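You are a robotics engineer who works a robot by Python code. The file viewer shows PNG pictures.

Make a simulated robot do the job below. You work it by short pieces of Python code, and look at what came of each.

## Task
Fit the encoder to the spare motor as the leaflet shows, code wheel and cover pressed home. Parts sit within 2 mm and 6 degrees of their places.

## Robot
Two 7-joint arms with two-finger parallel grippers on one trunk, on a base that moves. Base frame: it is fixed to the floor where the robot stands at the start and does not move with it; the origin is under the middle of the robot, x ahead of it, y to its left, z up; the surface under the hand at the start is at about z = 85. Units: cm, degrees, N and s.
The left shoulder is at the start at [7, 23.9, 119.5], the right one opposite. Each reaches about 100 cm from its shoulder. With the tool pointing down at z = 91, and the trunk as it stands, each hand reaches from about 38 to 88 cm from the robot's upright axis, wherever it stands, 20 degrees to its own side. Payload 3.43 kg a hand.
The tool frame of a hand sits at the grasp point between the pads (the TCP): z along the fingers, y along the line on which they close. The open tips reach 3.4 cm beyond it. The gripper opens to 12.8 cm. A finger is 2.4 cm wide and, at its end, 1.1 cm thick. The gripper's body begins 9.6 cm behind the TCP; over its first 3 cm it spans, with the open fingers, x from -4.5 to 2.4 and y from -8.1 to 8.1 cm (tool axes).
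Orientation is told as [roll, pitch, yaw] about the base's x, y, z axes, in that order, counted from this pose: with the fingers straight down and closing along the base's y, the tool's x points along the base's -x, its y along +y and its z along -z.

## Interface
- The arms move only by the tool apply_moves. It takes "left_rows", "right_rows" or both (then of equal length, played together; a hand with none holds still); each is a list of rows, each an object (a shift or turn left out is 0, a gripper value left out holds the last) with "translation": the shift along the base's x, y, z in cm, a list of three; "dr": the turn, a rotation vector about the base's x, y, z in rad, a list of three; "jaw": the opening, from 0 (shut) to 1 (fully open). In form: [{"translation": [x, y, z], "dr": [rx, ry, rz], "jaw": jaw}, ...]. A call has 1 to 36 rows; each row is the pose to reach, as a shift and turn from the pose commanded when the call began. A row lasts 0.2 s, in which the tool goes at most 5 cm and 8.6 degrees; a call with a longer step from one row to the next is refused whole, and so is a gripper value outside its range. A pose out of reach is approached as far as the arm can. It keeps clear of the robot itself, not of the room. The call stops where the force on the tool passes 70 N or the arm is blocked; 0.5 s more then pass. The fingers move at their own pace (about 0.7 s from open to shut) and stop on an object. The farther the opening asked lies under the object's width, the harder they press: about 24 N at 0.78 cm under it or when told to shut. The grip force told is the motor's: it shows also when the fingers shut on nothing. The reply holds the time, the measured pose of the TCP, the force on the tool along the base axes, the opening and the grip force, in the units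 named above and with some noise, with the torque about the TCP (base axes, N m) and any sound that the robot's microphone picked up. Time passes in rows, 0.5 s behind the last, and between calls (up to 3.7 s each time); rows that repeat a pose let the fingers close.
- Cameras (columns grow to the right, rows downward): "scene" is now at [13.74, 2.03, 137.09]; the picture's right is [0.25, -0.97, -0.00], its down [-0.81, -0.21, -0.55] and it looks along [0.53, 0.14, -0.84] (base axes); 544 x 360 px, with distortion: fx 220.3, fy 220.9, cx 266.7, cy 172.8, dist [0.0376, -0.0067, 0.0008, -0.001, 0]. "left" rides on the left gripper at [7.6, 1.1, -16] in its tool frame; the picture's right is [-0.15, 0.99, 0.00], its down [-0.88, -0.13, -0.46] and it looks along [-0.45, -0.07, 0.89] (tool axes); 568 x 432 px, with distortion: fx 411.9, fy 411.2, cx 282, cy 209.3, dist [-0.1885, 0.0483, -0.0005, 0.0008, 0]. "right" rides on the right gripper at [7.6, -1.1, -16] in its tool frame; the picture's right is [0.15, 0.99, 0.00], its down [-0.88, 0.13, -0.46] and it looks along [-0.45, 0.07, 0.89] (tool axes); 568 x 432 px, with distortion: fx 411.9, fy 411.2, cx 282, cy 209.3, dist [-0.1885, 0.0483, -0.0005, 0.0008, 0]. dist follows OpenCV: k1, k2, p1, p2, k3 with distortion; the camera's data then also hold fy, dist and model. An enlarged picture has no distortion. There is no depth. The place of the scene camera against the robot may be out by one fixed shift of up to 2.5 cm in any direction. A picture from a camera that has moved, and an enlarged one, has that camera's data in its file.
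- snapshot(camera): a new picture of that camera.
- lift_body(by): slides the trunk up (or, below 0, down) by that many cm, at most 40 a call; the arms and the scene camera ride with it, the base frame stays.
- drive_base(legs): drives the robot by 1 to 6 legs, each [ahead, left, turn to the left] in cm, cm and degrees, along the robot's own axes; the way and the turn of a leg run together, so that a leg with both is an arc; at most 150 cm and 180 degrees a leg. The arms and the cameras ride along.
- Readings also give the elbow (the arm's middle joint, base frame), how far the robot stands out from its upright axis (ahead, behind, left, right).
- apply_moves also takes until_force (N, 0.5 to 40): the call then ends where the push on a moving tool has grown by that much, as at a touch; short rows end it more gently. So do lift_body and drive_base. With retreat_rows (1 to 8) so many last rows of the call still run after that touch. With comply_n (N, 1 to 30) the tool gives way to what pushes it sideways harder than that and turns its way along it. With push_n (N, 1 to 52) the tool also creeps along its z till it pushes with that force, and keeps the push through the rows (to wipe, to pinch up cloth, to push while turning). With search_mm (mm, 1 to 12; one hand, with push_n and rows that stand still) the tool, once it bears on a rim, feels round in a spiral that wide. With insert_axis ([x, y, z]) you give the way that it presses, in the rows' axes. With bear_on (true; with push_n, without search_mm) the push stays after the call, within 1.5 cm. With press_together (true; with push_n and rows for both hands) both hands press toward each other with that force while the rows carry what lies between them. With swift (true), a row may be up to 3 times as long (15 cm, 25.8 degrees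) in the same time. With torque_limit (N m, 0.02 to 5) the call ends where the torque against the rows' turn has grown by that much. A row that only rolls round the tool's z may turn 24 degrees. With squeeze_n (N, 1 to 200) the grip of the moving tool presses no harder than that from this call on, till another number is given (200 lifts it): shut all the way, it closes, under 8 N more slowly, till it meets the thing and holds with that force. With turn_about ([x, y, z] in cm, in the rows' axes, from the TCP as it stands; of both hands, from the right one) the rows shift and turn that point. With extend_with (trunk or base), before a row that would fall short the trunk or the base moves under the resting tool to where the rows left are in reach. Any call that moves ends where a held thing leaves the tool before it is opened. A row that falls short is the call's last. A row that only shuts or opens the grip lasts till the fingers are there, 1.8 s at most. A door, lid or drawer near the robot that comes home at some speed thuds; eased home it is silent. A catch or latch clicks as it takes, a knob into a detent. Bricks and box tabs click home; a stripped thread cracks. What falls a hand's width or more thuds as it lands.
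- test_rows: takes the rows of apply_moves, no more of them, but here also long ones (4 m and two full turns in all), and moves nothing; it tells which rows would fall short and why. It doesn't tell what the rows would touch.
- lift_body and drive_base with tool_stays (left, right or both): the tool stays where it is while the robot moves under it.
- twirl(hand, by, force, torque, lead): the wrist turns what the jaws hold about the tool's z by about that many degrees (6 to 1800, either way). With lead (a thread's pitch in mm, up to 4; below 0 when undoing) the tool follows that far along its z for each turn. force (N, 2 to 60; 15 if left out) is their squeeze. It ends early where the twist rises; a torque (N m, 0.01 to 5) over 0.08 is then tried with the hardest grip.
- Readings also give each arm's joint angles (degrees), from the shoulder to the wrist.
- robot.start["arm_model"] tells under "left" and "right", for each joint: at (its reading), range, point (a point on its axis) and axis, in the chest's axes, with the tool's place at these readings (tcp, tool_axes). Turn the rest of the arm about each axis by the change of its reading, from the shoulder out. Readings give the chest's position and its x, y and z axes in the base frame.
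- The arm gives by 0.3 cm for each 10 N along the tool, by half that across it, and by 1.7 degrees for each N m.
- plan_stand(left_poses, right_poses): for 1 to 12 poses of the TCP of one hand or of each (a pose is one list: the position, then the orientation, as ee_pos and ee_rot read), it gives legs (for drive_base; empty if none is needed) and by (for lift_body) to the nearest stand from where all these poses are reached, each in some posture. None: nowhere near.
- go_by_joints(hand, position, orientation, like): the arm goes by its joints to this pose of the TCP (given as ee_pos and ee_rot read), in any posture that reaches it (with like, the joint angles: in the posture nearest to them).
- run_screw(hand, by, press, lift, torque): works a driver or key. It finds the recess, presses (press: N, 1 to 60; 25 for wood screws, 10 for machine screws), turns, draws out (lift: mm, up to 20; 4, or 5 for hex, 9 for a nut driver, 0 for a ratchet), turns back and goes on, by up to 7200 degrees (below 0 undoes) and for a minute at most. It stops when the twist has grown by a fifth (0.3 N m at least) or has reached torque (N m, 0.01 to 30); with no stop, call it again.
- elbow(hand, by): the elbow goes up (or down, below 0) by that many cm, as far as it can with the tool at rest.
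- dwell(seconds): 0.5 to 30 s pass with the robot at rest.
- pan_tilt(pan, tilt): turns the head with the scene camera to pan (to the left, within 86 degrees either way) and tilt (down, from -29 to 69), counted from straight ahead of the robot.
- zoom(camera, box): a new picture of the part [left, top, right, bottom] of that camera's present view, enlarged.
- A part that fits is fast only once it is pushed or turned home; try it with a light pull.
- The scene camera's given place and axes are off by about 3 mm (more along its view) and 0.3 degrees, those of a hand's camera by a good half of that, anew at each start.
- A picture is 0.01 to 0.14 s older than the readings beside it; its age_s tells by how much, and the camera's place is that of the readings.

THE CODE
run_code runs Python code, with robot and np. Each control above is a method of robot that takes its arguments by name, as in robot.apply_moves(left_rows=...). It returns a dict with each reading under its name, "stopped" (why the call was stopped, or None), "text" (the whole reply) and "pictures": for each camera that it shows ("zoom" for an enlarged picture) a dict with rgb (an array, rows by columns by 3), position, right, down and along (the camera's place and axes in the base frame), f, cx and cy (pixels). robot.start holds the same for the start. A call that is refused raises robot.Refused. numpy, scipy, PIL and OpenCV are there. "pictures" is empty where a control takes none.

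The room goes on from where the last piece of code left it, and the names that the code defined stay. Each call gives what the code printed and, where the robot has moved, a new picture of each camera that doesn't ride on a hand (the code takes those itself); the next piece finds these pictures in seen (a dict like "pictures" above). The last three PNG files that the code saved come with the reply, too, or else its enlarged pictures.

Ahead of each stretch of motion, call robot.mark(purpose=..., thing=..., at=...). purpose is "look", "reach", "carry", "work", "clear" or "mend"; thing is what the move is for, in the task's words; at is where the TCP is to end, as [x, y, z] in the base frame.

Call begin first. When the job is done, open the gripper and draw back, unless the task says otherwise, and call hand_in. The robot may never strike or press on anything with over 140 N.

Request:
begin()

```text
The code runs in /workdir/runs/start0.
clock: 0.0
left_ee_pos: [65.6, 19.71, 126.14]
left_ee_rot: [0.0, 0.0, 0.1]
left_ft_force: [0.1, 0.3, 0.0]
left_ft_torque: [-0.01, 0.03, 0.0]
left_finger_gap: 12.82
left_grip_force: 0.0
left_joint angles: [112.0, 27.5, -79.1, 72.8, 103.6, -115.2, 50.3]
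left_elbow: [43.45, 40.79, 134.82]
right_ee_pos: [46.96, -22.82, 120.13]
right_ee_rot: [0.0, 0.0, 0.0]
right_ft_force: [-0.2, -0.1, -0.1]
right_ft_torque: [0.01, 0.01, 0.0]
right_finger_gap: 12.81
right_grip_force: 0.0
right_joint angles: [103.3, 44.3, -64.9, 116.7, -64.2, 115.1, -99.7]
right_elbow: [38.49, -51.73, 128.32]
trunk travel left (down, up): [-67.5, 26.5]
robot x, y, heading: [0.12, -0.39, -0.1]
stands out: [71.4, 29.9, 49.0, 59.9]
chest position: [0.47, -0.02, 119.56]
chest axes: [[1.0, 0.0, -0.0043], [0.0, 1.0, 0.0003], [0.0043, -0.0003, 1.0]]
head pan, tilt: [14.3, 56.7]
at 0 s; pictures: scene
```

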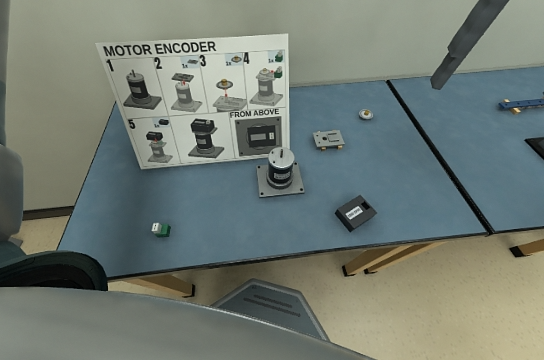

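```python
from PIL import Image
import os
print(robot.start.keys())
print({k:(v if k!='rgb' else v.shape) for k,v in robot.start['pictures']['scene'].items()})
def save(p,name,scale=1):
    im=Image.fromarray(p['rgb'])
    if scale!=1: im=im.resize((int(im.width*scale),int(im.height*scale)),Image.LANCZOS)
    im.save(name)
Z={}
for n,b in dict(leaf=[90,25,300,175],l1=[100,48,200,118],l2=[195,48,295,118]).items():
    r=robot.zoom(camera='scene',box=b); Z[n]=r['pictures']['zoom']; save(Z[n],n+'.png'); print(Z[n]['rgb'].shape)
print(r['text'])
```

```text
dict_keys(['stopped', 'text', 'clock', 'left_ee_pos', 'left_ee_rot', 'left_ft_force', 'left_ft_torque', 'left_finger_gap', 'left_grip_force', 'left_joint angles', 'left_elbow', 'right_ee_pos', 'right_ee_rot', 'right_ft_force', 'right_ft_torque', 'right_finger_gap', 'right_grip_force', 'right_joint angles', 'right_elbow', 'trunk travel left (down, up)', 'robot x, y, heading', 'stands out', 'chest position', 'chest axes', 'head pan, tilt', 'pictures', 'arm_model'])
{'position': array([ 13.74,   2.03, 137.09]), 'right': array([ 0.2469, -0.969 , -0.0014]), 'down': array([-0.8121, -0.2061, -0.5459]), 'along': array([ 0.5288,  0.1359, -0.8378]), 'f': 220.3, 'cx': 266.7, 'cy': 172.8, 'fy': 220.9, 'dist': array([ 0.0376, -0.0067,  0.0008, -0.001 ,  0.    ]), 'model': 'radial', 'age_s': 0.032, 'rgb': (360, 544, 3)}
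(358, 544, 3)
(358, 544, 3)
(358, 544, 3)
5.21 times; it has an f, cx and cy of its own
at 0 s; pictures: leaf.png, l1.png, l2.png
```

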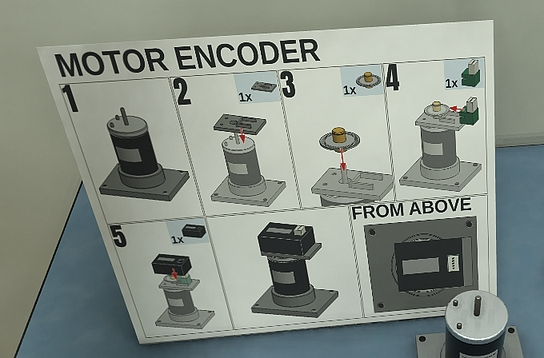

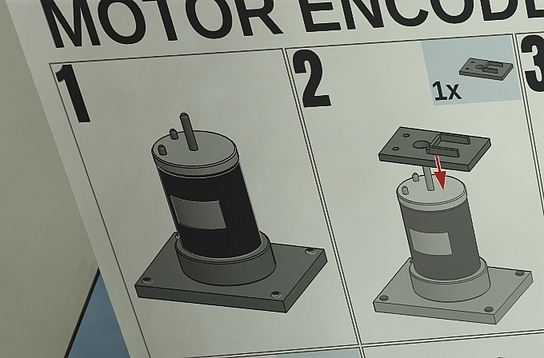

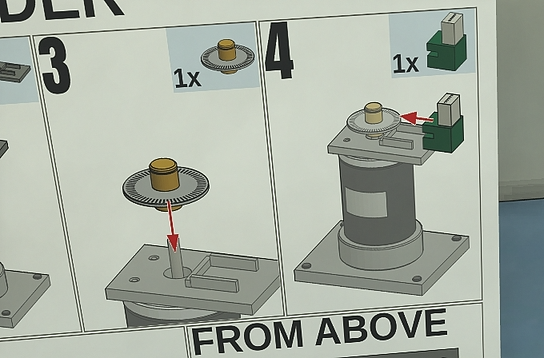

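```python
def zm(n,b,cam='scene',scale=2):
    r=robot.zoom(camera=cam,box=b); Z[n]=r['pictures']['zoom']; save(Z[n],n+'.png',scale); return Z[n]
zm('l5',[125,112,200,170]); zm('l6',[170,108,240,165]); zm('l7',[228,106,295,162])
```

```text
at 0 s; pictures: l5.png, l6.png, l7.png
```

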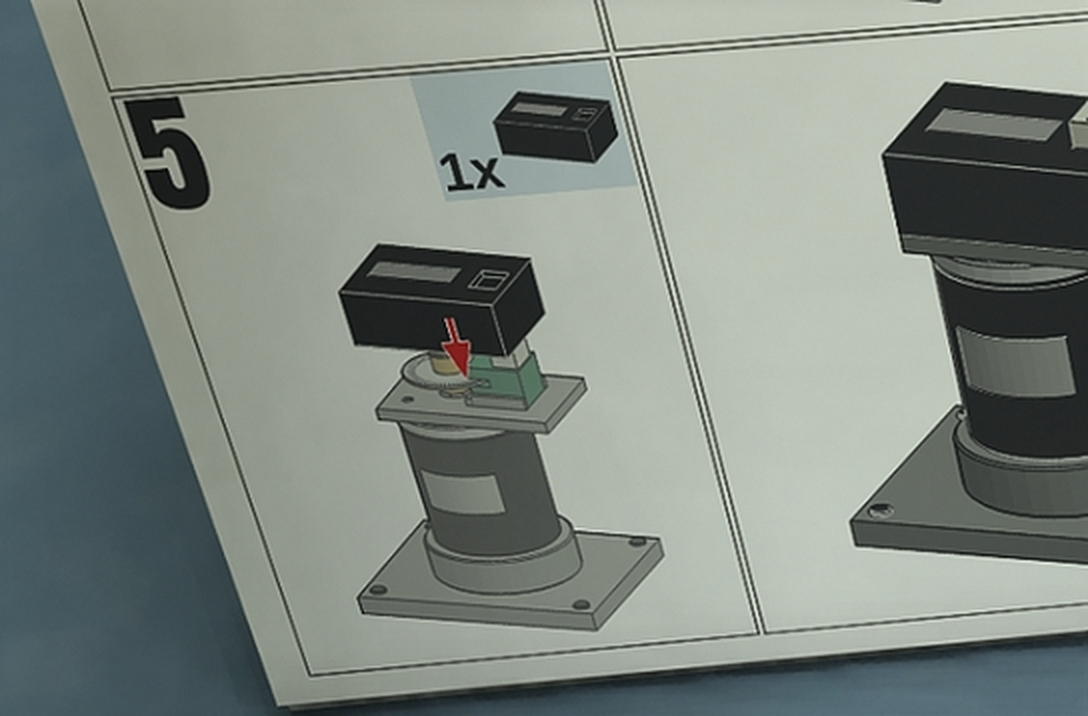

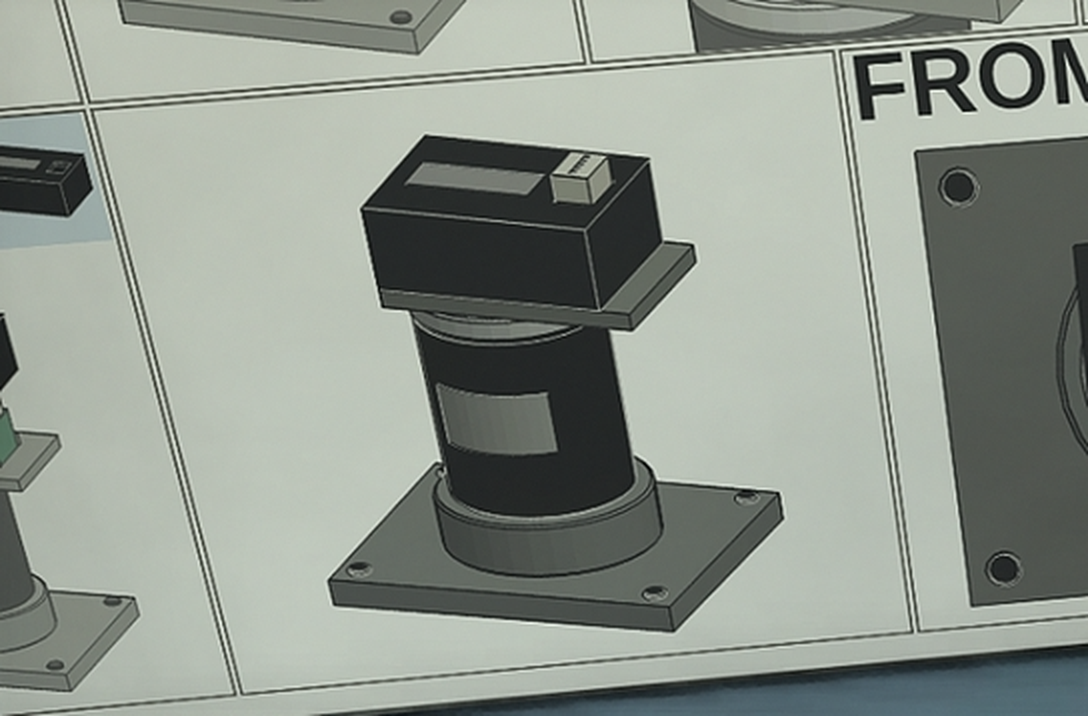

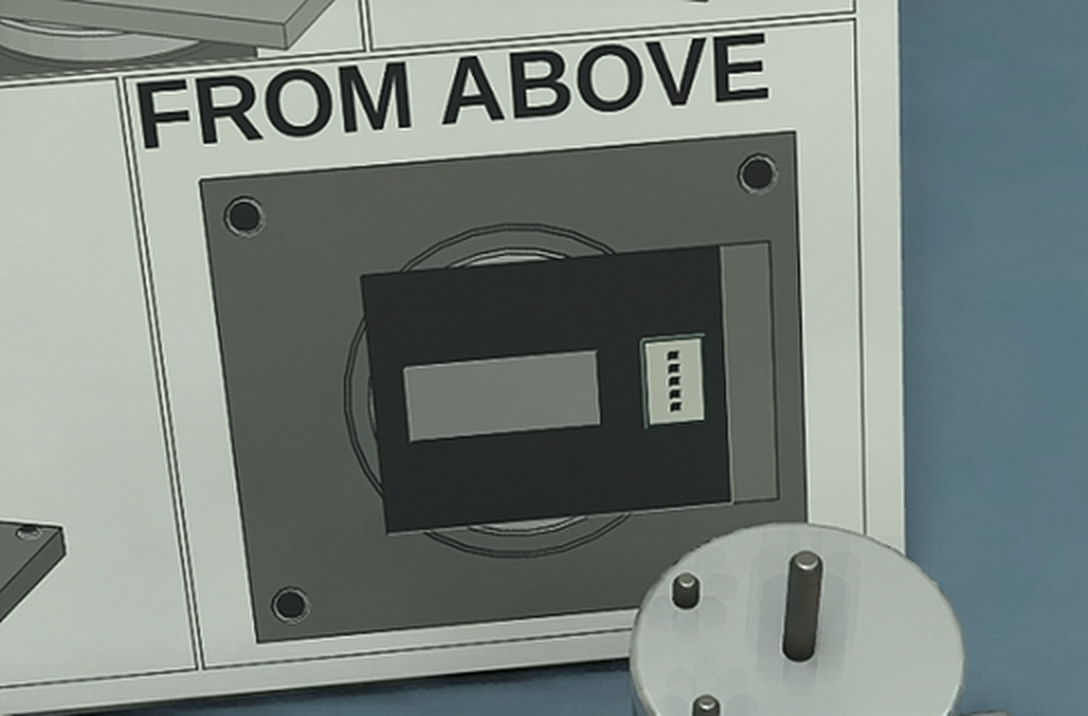

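```python
zm('l2',[150,52,215,116]); zm('l3',[195,50,255,116]); zm('l4',[235,48,295,110])
```

```text
at 0 s; pictures: l2.png, l3.png, l4.png
```

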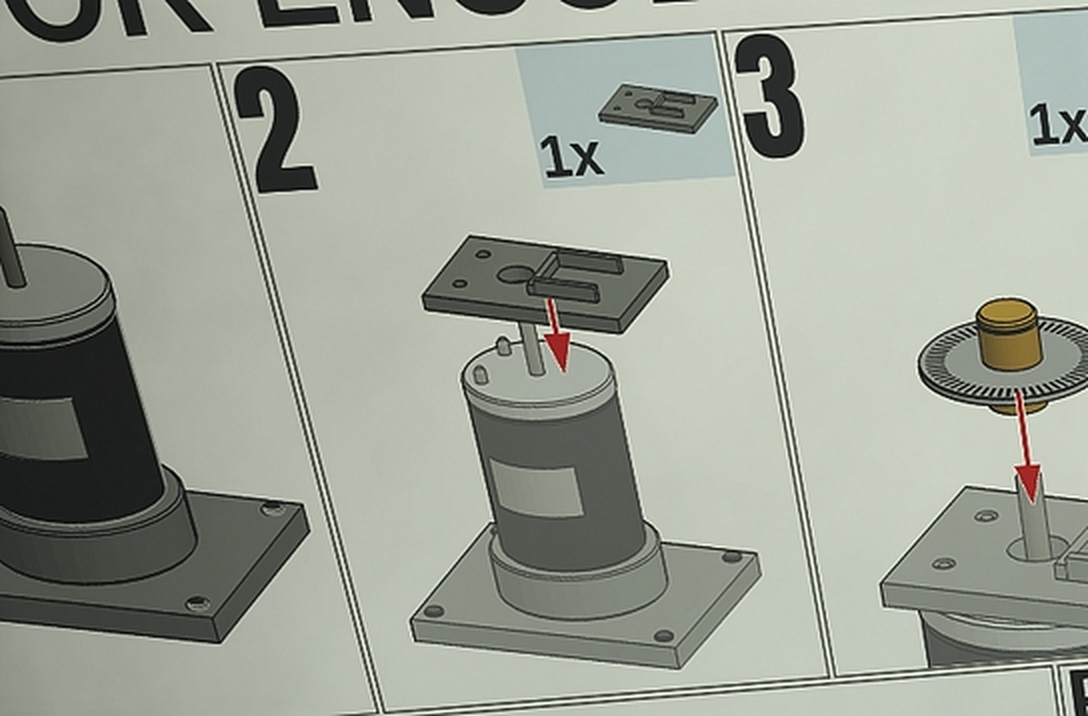

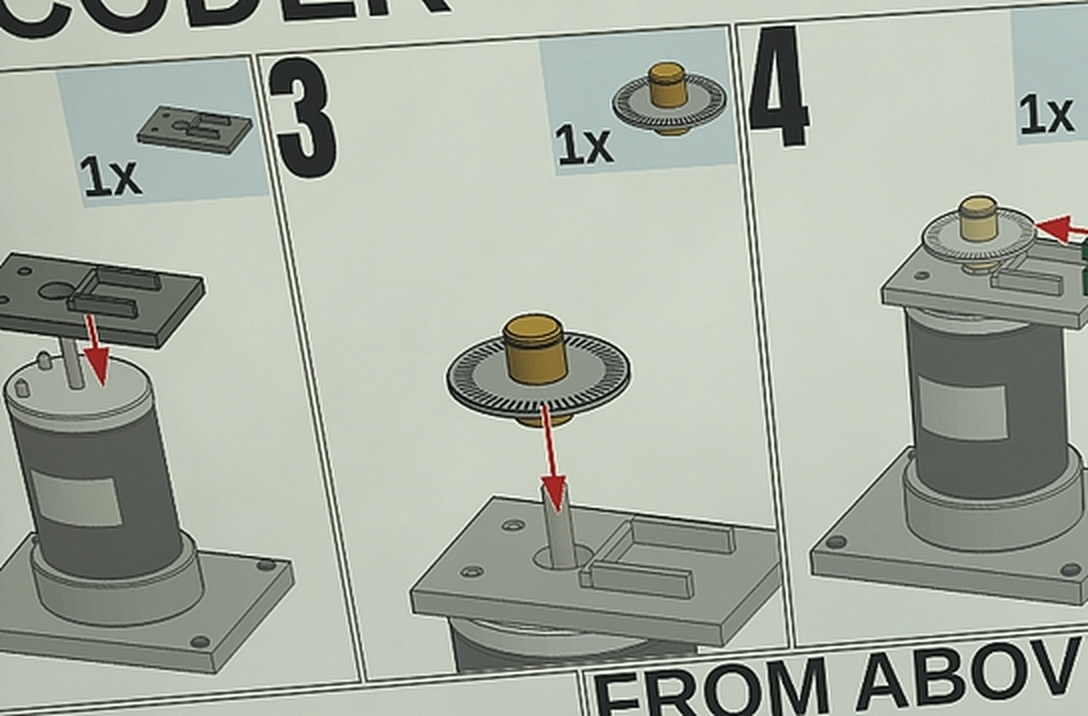

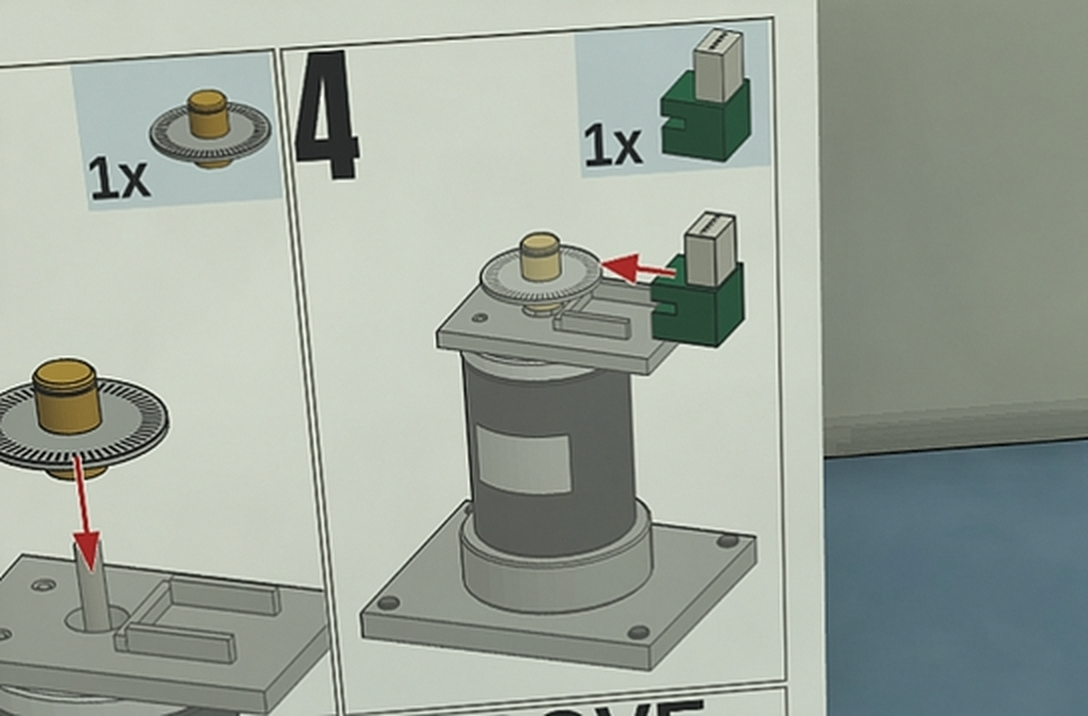

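```python
zm('motor',[240,140,325,200]); zm('plate',[300,102,385,158]); zm('cover',[315,185,400,240]);
```

```text
at 0 s; pictures: motor.png, plate.png, cover.png
```

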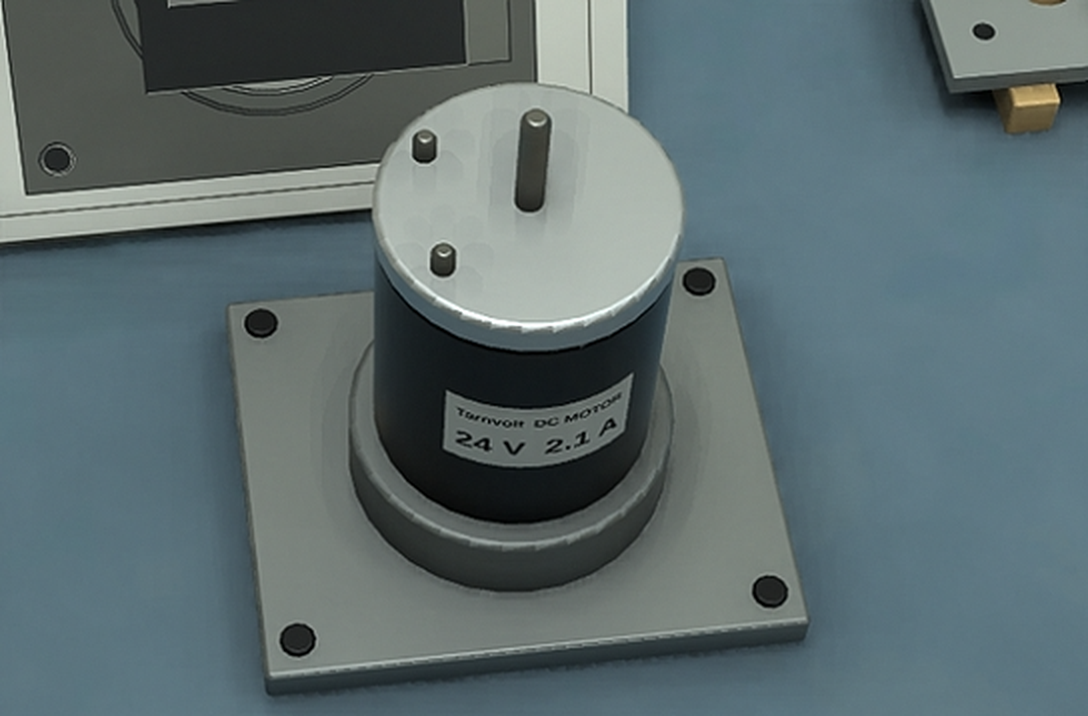

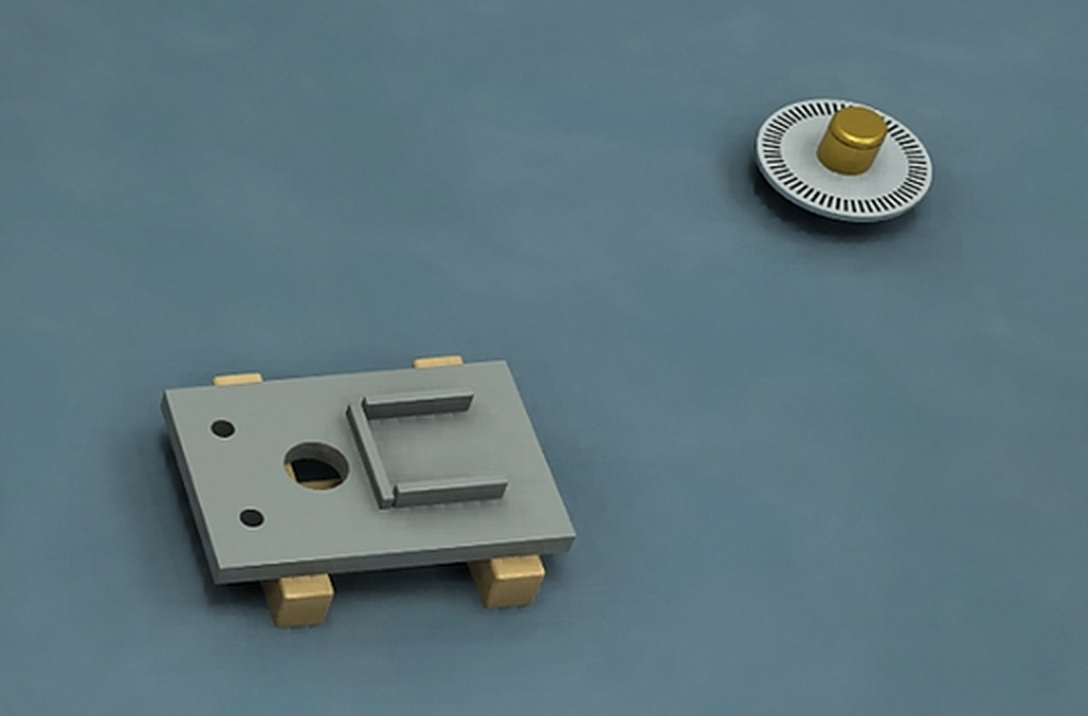

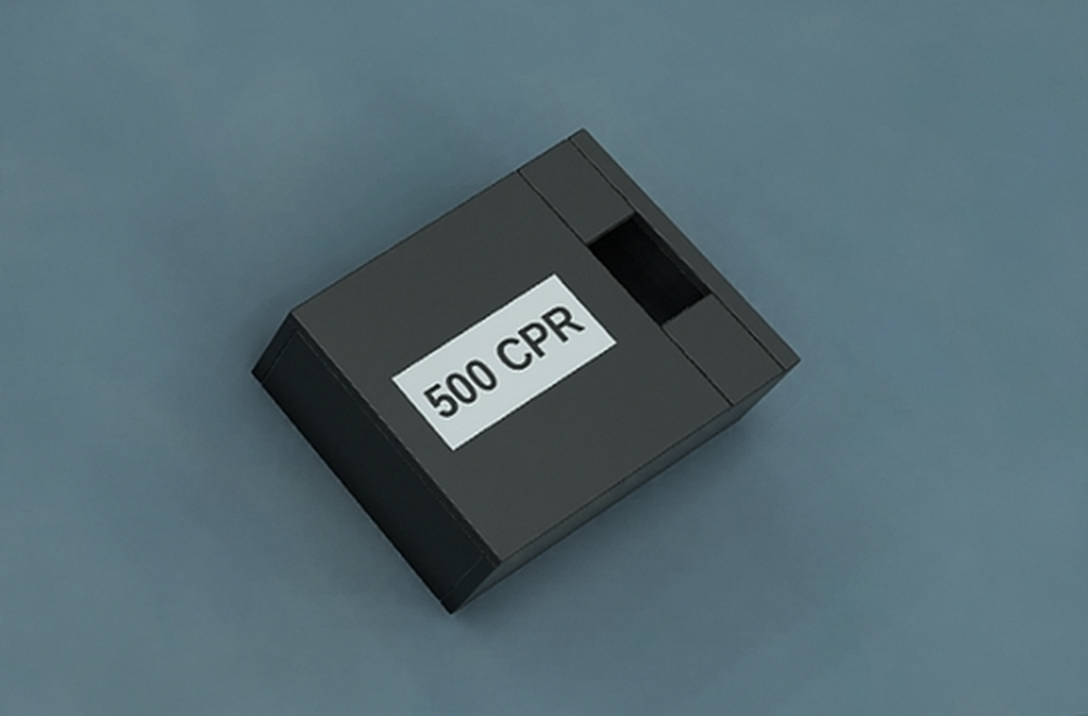

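```python
zm('sens',[120,200,205,256]);
for c in ['left','right']:
    r=robot.snapshot(camera=c); p=r['pictures'][c]; Z[c+'0']=p; save(p,c+'0.png',1.5); print({k:v for k,v in p.items() if k!='rgb'})
print(robot.start['arm_model'])
```

```text
{'position': array([ 58.11,  20.92, 142.05]), 'right': array([1.463e-01, 9.893e-01, 6.000e-04]), 'down': array([ 0.8807, -0.1305,  0.4554]), 'along': array([ 0.4506, -0.066 , -0.8904]), 'f': 411.9, 'cx': 282.0, 'cy': 209.3, 'fy': 411.2, 'dist': array([-0.1885,  0.0483, -0.0005,  0.0008,  0.    ]), 'model': 'radial', 'age_s': 0.019}
{'position': array([ 39.45, -24.1 , 136.14]), 'right': array([-1.472e-01,  9.891e-01, -7.000e-04]), 'down': array([0.8801, 0.1313, 0.4563]), 'along': array([ 0.4513,  0.0665, -0.8899]), 'f': 411.9, 'cx': 282.0, 'cy': 209.3, 'fy': 411.2, 'dist': array([-0.1885,  0.0483, -0.0005,  0.0008,  0.    ]), 'model': 'radial', 'age_s': 0.024}
{'left': {'at': [112.02, 27.54, -79.1, 72.8, 103.61, -115.24, 50.27], 'range': [[-66.0, 170.0], [-23.0, 147.0], [-147.0, 147.0], [2.0, 144.0], [-164.0, 164.0], [-115.0, 115.0], [-172.0, 172.0]], 'point': [[6.48, 16.37, 0.06], [6.48, 23.98, 0.06], [17.03, 29.93, 4.37], [42.77, 40.96, 15.58], [51.2, 35.75, 20.93], [64.37, 19.85, 30.8], [64.41, 19.85, 25.3]], 'axis': [[0.0, -1.0, 0.0003], [-0.379, 0.0003, 0.9254], [-0.8205, -0.4625, -0.3359], [0.4531, -0.168, -0.8755], [-0.5756, 0.6949, -0.4312], [-0.7683, -0.6401, -0.0059], [-0.0079, 0.0003, 1.0]], 'slides': [False, False, False, False, False, False, False], 'tcp': [64.56, 19.84, 7.2], 'tool_axes': [[-1.0, -0.0011, -0.0079], [-0.0011, 1.0, -0.0003], [0.0079, -0.0003, -1.0]]}, 'right': {'at': [103.29, 44.3, -64.95, 116.67, -64.19, 115.1, -99.66], 'range': [[-66.0, 170.0], [-23.0, 147.0], [-147.0, 147.0], [2.0, 144.0], [-164.0, 164.0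], [-115.0, 115.0], [-172.0, 172.0]], 'point': [[6.48, -16.29, 0.07], [6.48, -23.9, 0.07], [15.43, -32.88, 2.23], [37.98, -51.7, 9.09], [42.37, -43.17, 14.97], [45.77, -22.73, 24.69], [45.81, -22.73, 19.19]], 'axis': [[0.0, -1.0, 0.0003], [0.2341, -0.0003, -0.9722], [0.6958, -0.6983, 0.1678], [-0.4996, -0.3028, 0.8116], [0.1487, 0.893, 0.4247], [-0.9858, 0.1678, -0.0077], [0.0077, -0.0007, -1.0]], 'slides': [False, False, False, False, False, False, False], 'tcp': [45.95, -22.75, 1.09], 'tool_axes': [[-1.0, -0.0001, -0.0077], [-0.0001, 1.0, -0.0007], [0.0077, -0.0007, -1.0]]}}
at 0 s; pictures: sens.png, left0.png, right0.png
```

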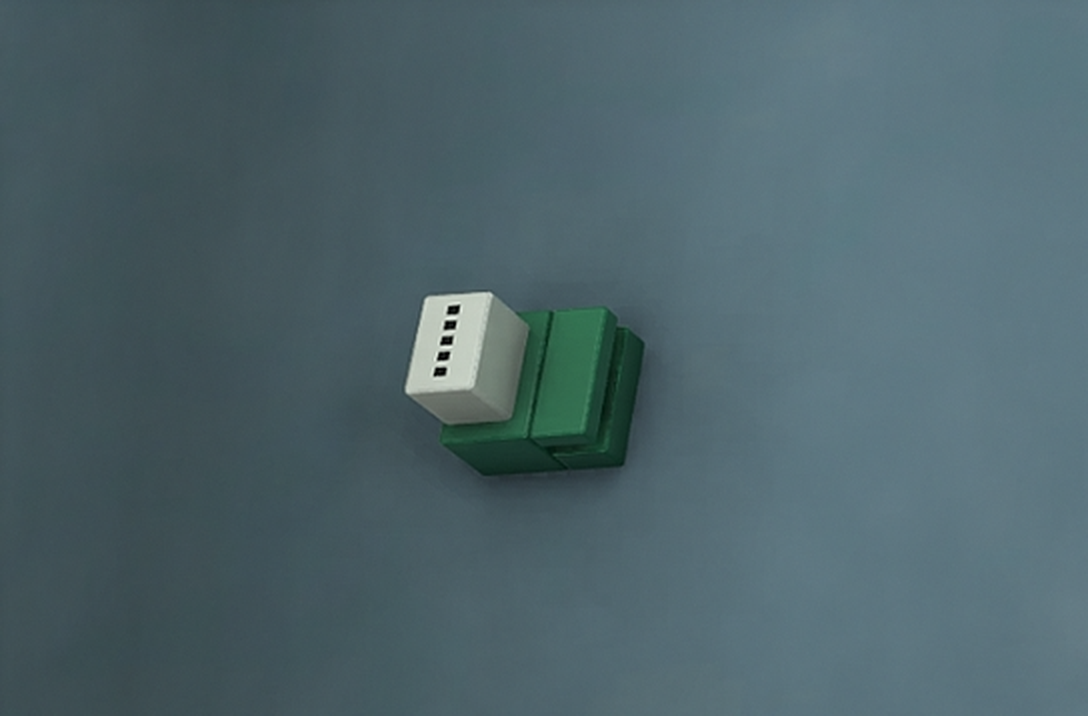

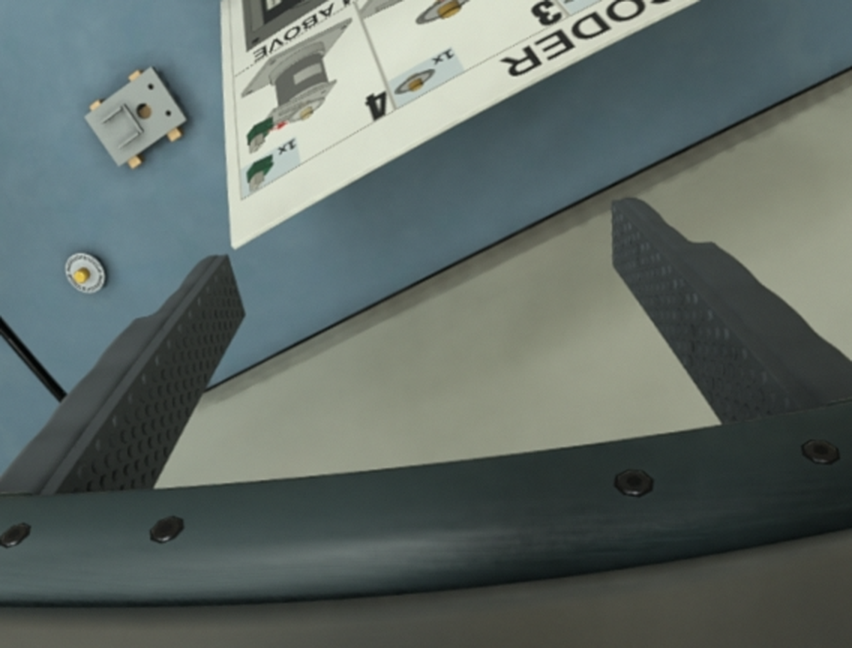

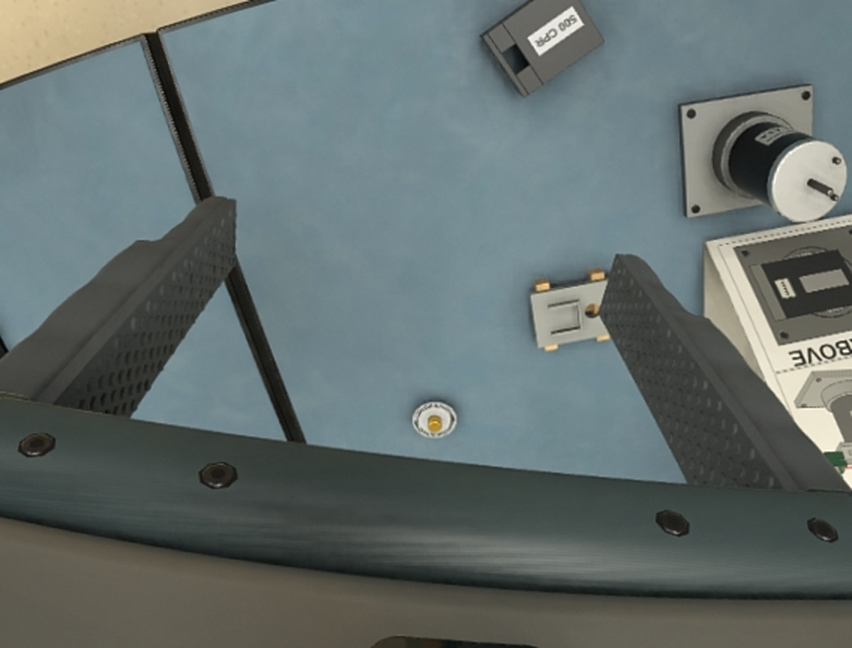

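```python
import cv2
def ray(p,u,v):
    d=p.get('dist'); fy=p.get('fy',p['f'])
    if d is not None and np.any(np.array(d)!=0):
        K=np.array([[p['f'],0,p['cx']],[0,fy,p['cy']],[0,0,1.]])
        x,y=cv2.undistortPointsIter(np.array([[[u,v]]],float),K,np.array(d,float),None,None,(3,100,1e-10))[0,0]
    else: x,y=(u-p['cx'])/p['f'],(v-p['cy'])/fy
    r=x*np.array(p['right'])+y*np.array(p['down'])+np.array(p['along'])
    return np.array(p['position'],float),r/np.linalg.norm(r)
def onz(p,u,v,z):
    o,r=ray(p,u,v); return o+r*(z-o[2])/r[2]
def proj(p,X):
    X=np.atleast_2d(np.array(X,float))-p['position']
    M=np.array([p['right'],p['down'],p['along']]).T
    c=np.linalg.solve(M,X.T).T
    x,y=c[:,0]/c[:,2],c[:,1]/c[:,2]
    d=p.get('dist')
    if d is not None:
        k1,k2,p1,p2,k3=d; r2=x*x+y*y; s=1+k1*r2+k2*r2*r2+k3*r2**3
        x,y=x*s+2*p1*x*y+p2*(r2+2*x*x),y*s+p1*(r2+2*y*y)+2*p2*x*y
    return np.c_[p['f']*x+p['cx'],p.get('fy',p['f'])*y+p['cy']]
def tri(*obs):
    A=np.zeros((3,3));b=np.zeros(3);R=[]
    for p,u,v in obs:
        o,r=ray(p,u,v);P=np.eye(3)-np.outer(r,r);A+=P;b+=P@o;R.append((o,P))
    X=np.linalg.solve(A,b)
    return X,[round(float(np.linalg.norm(P@(X-o))),3) for o,P in R]
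np.set_printoptions(precision=3,suppress=True,linewidth=150)
zm('r_motor',[445,50,568,155],'right');zm('r_plate',[335,170,430,242],'right');zm('l_plate',[40,40,140,116],'left')
print({k:v for k,v in Z['r_motor'].items() if k!='rgb'}, Z['r_motor']['rgb'].shape)
print({k:v for k,v in Z['motor'].items() if k!='rgb'})
```

```text
{'position': array([ 39.45, -24.1 , 136.14]), 'right': array([-0.147,  0.989, -0.001]), 'down': array([0.88 , 0.131, 0.456]), 'along': array([ 0.451,  0.067, -0.89 ]), 'f': 1430.3, 'cx': -572.2, 'cy': 628.8, 'age_s': 0.024} (434, 568, 3)
{'position': array([ 13.74,   2.03, 137.09]), 'right': array([ 0.247, -0.969, -0.001]), 'down': array([-0.812, -0.206, -0.546]), 'along': array([ 0.529,  0.136, -0.838]), 'f': 1319.4, 'cx': 177.4, 'cy': 195.7, 'age_s': 0.032}
at 0 s; pictures: r_motor.png, r_plate.png, l_plate.png
```

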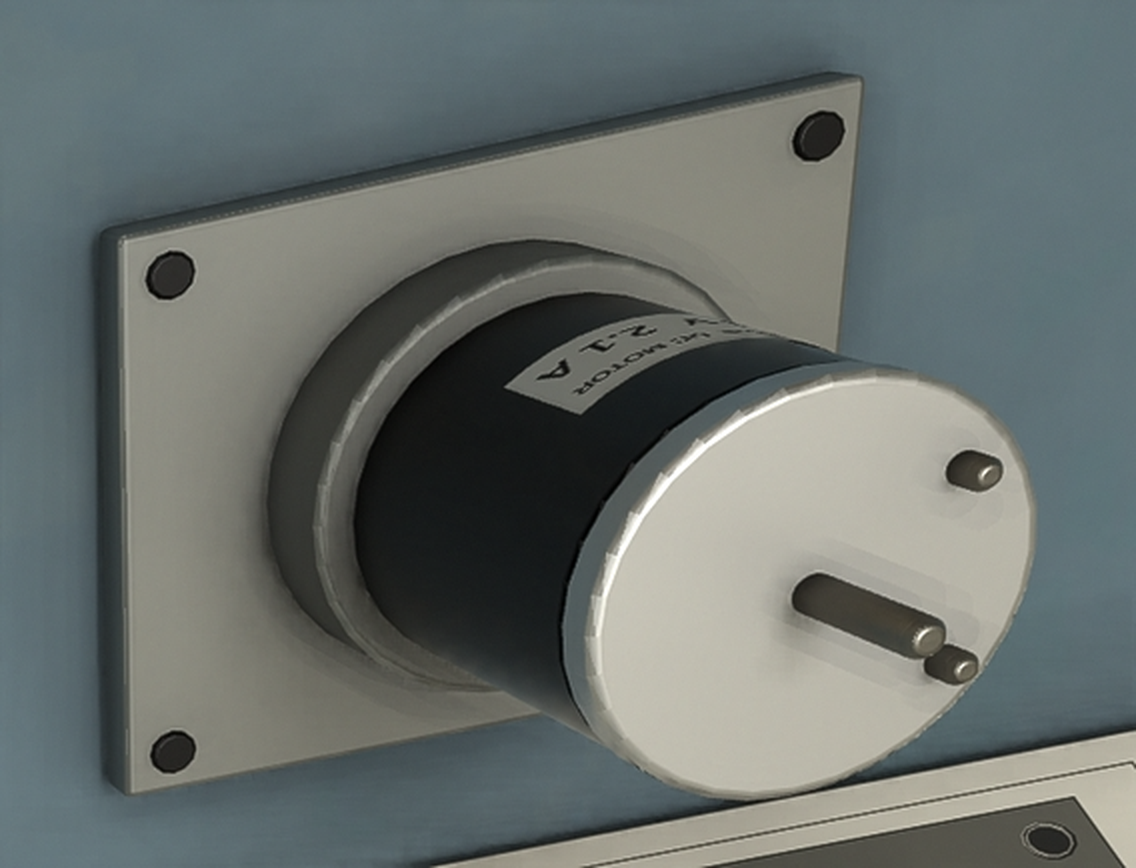

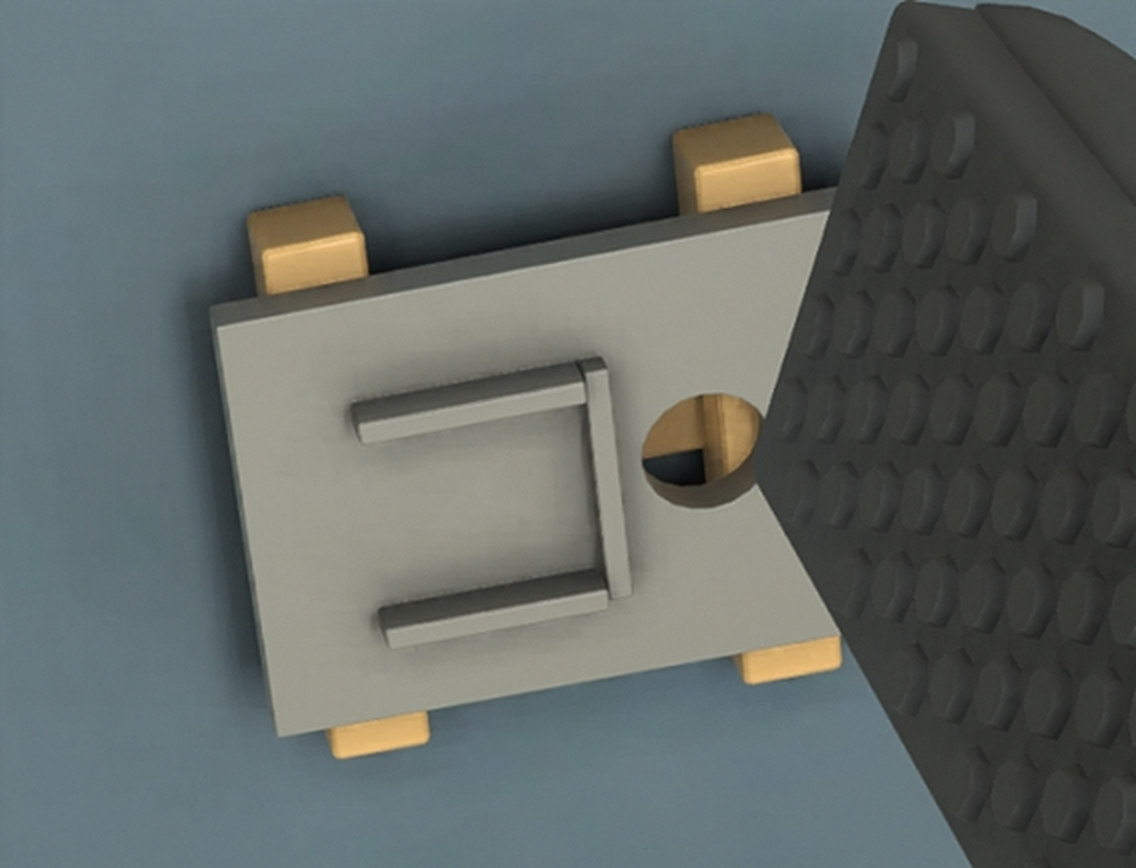

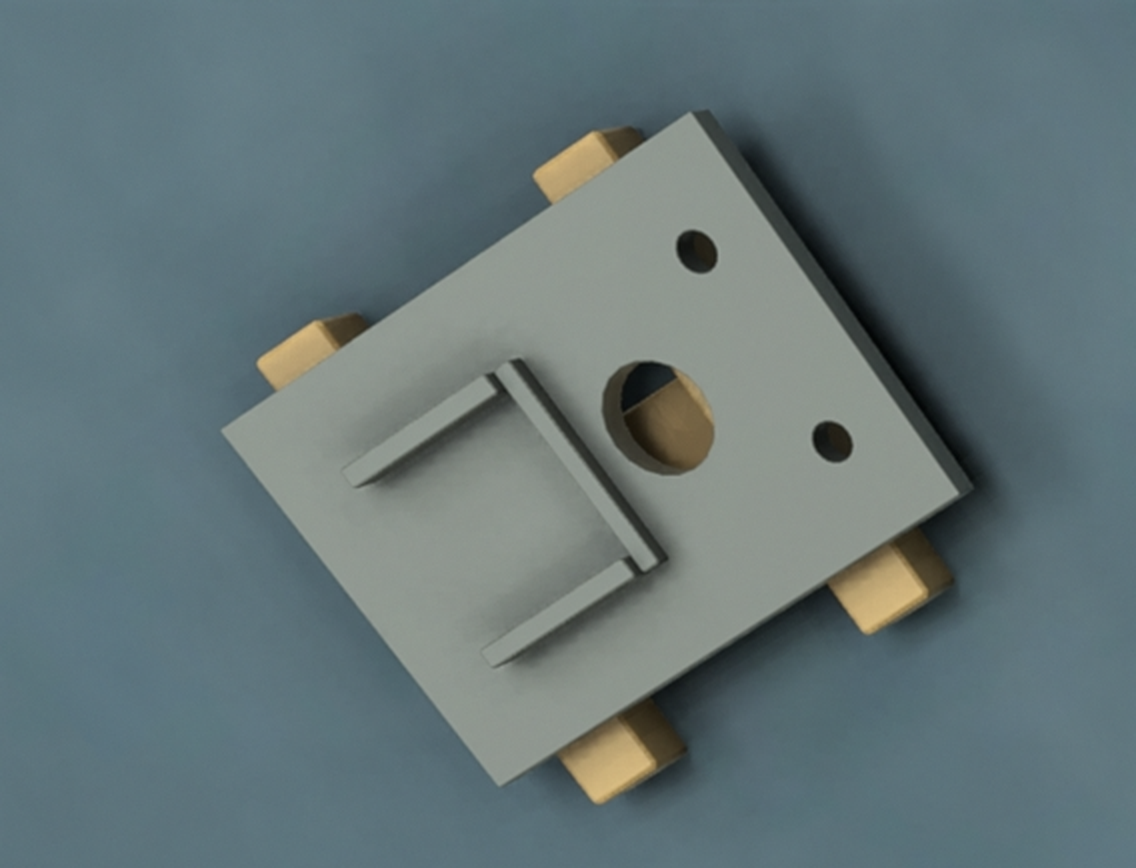

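```python
zm('r_wheel',[242,244,337,316],'right');zm('l_wheel',[10,146,105,218],'left');zm('r_cover',[312,0,410,74],'right')
```

```text
at 0 s; pictures: r_wheel.png, l_wheel.png, r_cover.png
```

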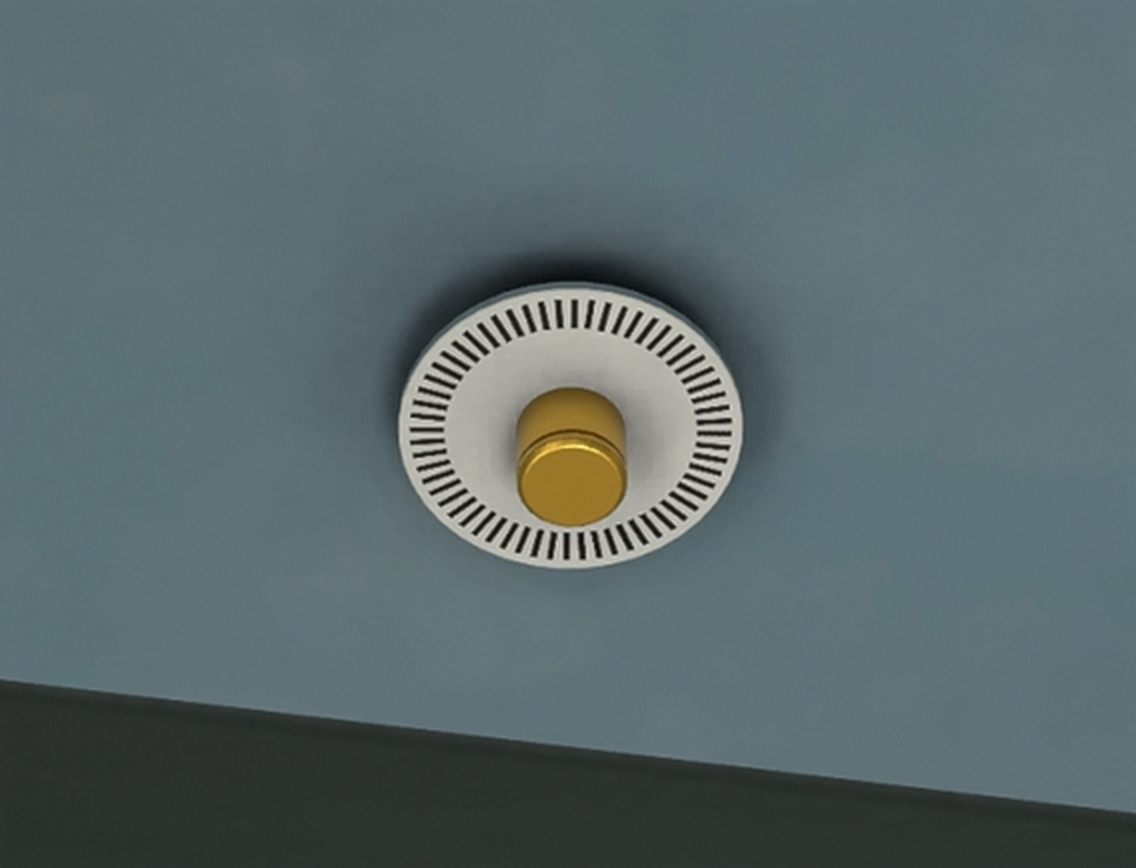

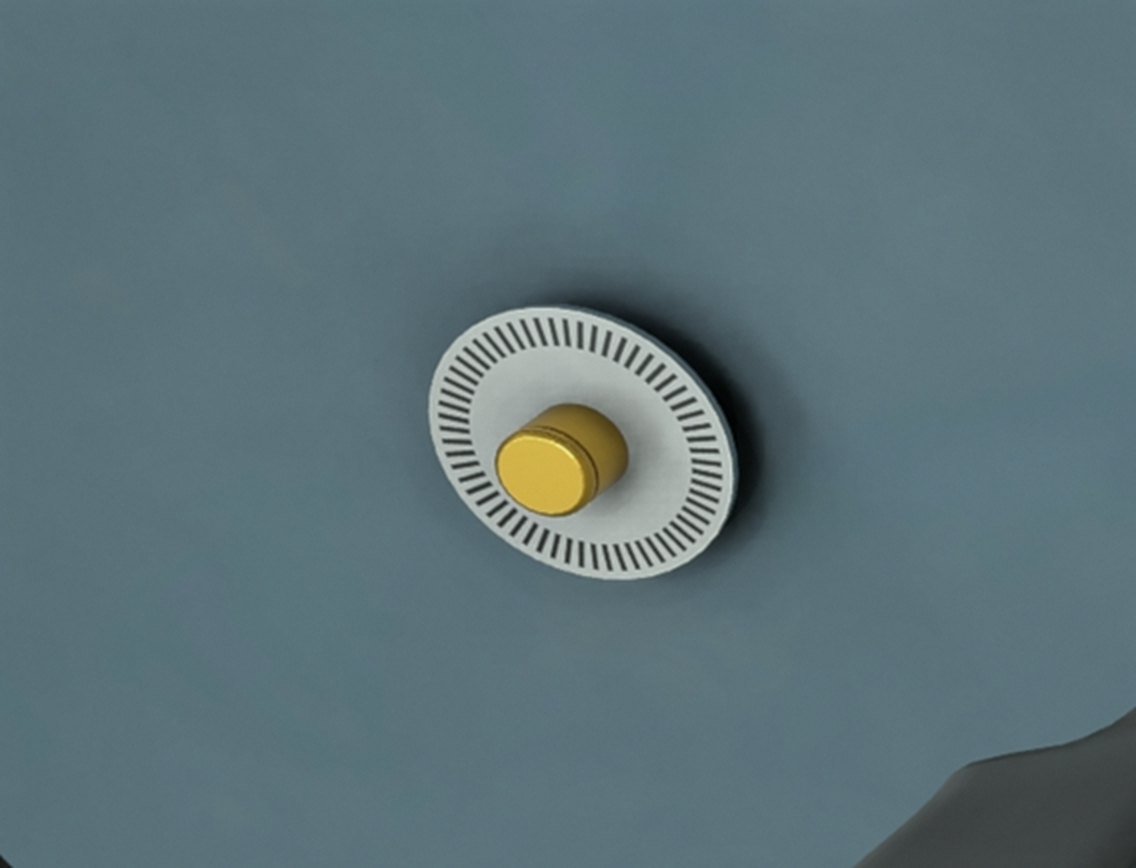

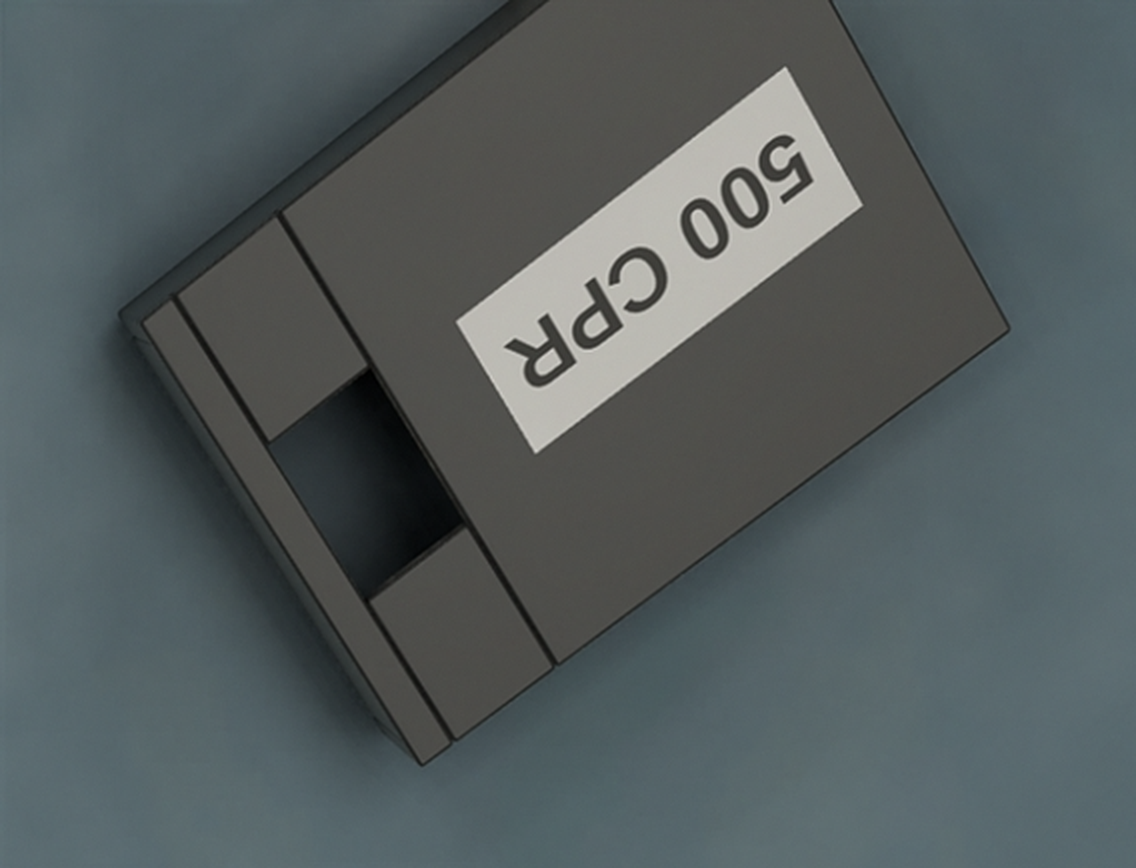

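```python
def O(n,U,V,s=2): return (Z[n],(U+.5)/s-.5,(V+.5)/s-.5)
obs={
'pl_FL':[('plate',166,391),('l_plate',957,494)],
'pl_FR':[('plate',505,361),('l_plate',499,785),('r_plate',277,736)],
'pl_NR':[('plate',576,535),('l_plate',222,431),('r_plate',218,327)],
'pl_NL':[('plate',219,570),('l_plate',692,112)],
'pl_hole':[('plate',317,466),('l_plate',658,418),('r_plate',702,450)],
'pl_hF':[('plate',222,429),('l_plate',832,441)],
'pl_hN':[('plate',252,518),('l_plate',697,251)],
'w_top':[('plate',859,126),('r_wheel',572,483),('l_wheel',543,472)],
'w_disc':[('plate',845,158),('r_wheel',571,428),('l_wheel',581,443)],
'shaft':[('motor',536,118),('r_motor',929,638)],
'pinF':[('motor',424,137),('r_motor',965,669)],
'pinN':[('motor',443,250),('r_motor',989,473)],
'bFR':[('motor',699,280),('r_motor',173,751)],
'bNR':[('motor',770,590),('r_motor',170,275)],
'bNL':[('motor',297,638),('r_motor',819,136)],
'c1':[('cover',584,128),('r_cover',422,765)],
'c2':[('cover',800,360),('r_cover',143,322)],
'c3':[('cover',292,312),('r_cover',1009,329)],
'lab1':[('cover',555,275),('r_cover',535,453)],
'lab2':[('cover',616,343),('r_cover',456,322)],
'lab3':[('cover',453,449),('r_cover',786,67)],
'lab4':[('cover',392,378),('r_cover',863,205)],
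}
for k,v in obs.items():
    hv=[O(*o) for o in v if o[0][:2] in('l_','r_')]
    print(k,tri(*[O(*o) for o in v]), tri(*hv) if len(hv)>1 else '')
from scipy.optimize import least_squares
from scipy.spatial.transform import Rotation as Rot
def adj(p,dp,dr):
    q=dict(p);R=Rot.from_rotvec(dr).as_matrix()
    q['position']=p['position']+dp
    for k in('right','down','along'): q[k]=R@p[k]
    return q
keys=list(obs)
X0=np.array([tri(*[O(*o) for o in obs[k]])[0] for k in keys])
def camof(n): return 1 if n[:2]=='l_' else 2 if n[:2]=='r_' else 0
def res(x):
    c=x[:18].reshape(3,6);X=x[18:].reshape(-1,3);r=[]
    for k,Xk in zip(keys,X):
        for o in obs[k]:
            p,u,v=O(*o);ci=c[camof(o[0])]
            r+=list((proj(adj(p,ci[:3],ci[3:]),Xk)[0]-[u,v])/0.7)
    r+=list(c[0,:3]/1.5)+list(c[0,3:]/np.radians(.3))
    for i in(1,2): r+=list(c[i,:3]/.17)+list(c[i,3:]/np.radians(.17))
    return np.array(r)
s=least_squares(res,np.r_[np.zeros(18),X0.ravel()])
c=s.x[:18].reshape(3,6);print(c[:,:3],np.degrees(c[:,3:]),s.cost)
P=dict(zip(keys,s.x[18:].reshape(-1,3)))
for k in keys: print(k,P[k])
CAM0=c.copy()
```

```text
pl_FL (array([63.101, -0.491, 87.499]), [0.704, 0.704]) 
pl_FR (array([66.453, -8.747, 86.707]), [1.0, 0.558, 0.522]) (array([66.368, -9.315, 86.833]), [0.029, 0.029])
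pl_NR (array([ 61.26 , -10.703,  86.696]), [0.952, 0.529, 0.502]) (array([ 61.171, -11.245,  86.811]), [0.019, 0.019])
pl_NL (array([57.979, -2.405, 87.4  ]), [0.688, 0.688]) 
pl_hole (array([61.979, -4.696, 86.629]), [0.995, 0.567, 0.514]) (array([61.906, -5.272, 86.746]), [0.034, 0.034])
pl_hF (array([62.187, -1.928, 87.535]), [0.702, 0.702]) 
pl_hN (array([59.625, -2.922, 87.497]), [0.673, 0.673]) 
w_top (array([ 76.545, -16.876,  87.187]), [1.025, 0.555, 0.537]) (array([ 76.461, -17.444,  87.283]), [0.011, 0.011])
w_disc (array([ 76.53 , -16.889,  86.112]), [1.001, 0.543, 0.522]) (array([ 76.451, -17.446,  86.185]), [0.002, 0.002])
shaft (array([45.881,  6.448, 96.677]), [0.435, 0.435]) 
pinF (array([46.564,  8.817, 94.541]), [0.425, 0.425]) 
pinN (array([43.831,  7.761, 94.59 ]), [0.445, 0.445]) 
bFR (array([51.939,  2.941, 84.224]), [0.446, 0.446]) 
bNR (array([43.779, -0.177, 84.302]), [0.45, 0.45]) 
bNL (array([39.97 ,  9.93 , 84.289]), [0.429, 0.429]) 
c1 (array([ 44.919, -14.985,  86.282]), [0.464, 0.464]) 
c2 (array([ 40.865, -19.048,  86.355]), [0.445, 0.445]) 
c3 (array([39.531, -9.655, 86.248]), [0.436, 0.436]) 
lab1 (array([ 41.517, -14.501,  86.325]), [0.446, 0.446]) 
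lab2 (array([ 40.363, -15.666,  86.337]), [0.446, 0.446]) 
lab3 (array([ 37.439, -12.759,  86.354]), [0.44, 0.44]) 
lab4 (array([ 38.595, -11.581,  86.327]), [0.443, 0.443]) 
[[ 0.083 -1.235 -0.447]
 [ 0.04  -0.003 -0.032]
 [-0.041  0.019  0.038]] [[-0.134 -0.261 -0.221]
 [ 0.042  0.055  0.045]
 [ 0.029  0.016  0.052]] 4.745002894703238
pl_FL [63.448 -1.451 86.723]
pl_FR [66.354 -9.236 86.809]
pl_NR [ 61.159 -11.174  86.793]
pl_NL [58.228 -3.361 86.685]
pl_hole [61.886 -5.197 86.741]
pl_hF [62.514 -2.905 86.77 ]
pl_hN [59.898 -3.888 86.76 ]
w_top [ 76.461 -17.359  87.235]
w_disc [ 76.446 -17.364  86.151]
shaft [45.315  5.103 97.968]
pinF [45.972  7.377 95.93 ]
pinN [43.336  6.375 95.949]
bFR [51.111  1.676 86.092]
bNR [43.266 -1.28  86.072]
bNL [39.602  8.451 86.081]
c1 [ 44.372 -15.549  87.871]
c2 [ 40.463 -19.465  87.856]
c3 [ 39.17  -10.383  87.84 ]
lab1 [ 41.09  -15.069  87.884]
lab2 [ 39.973 -16.192  87.872]
lab3 [ 37.143 -13.373  87.896]
lab4 [ 38.262 -12.24   87.889]
at 0 s; pictures: none, as the robot has not moved
```

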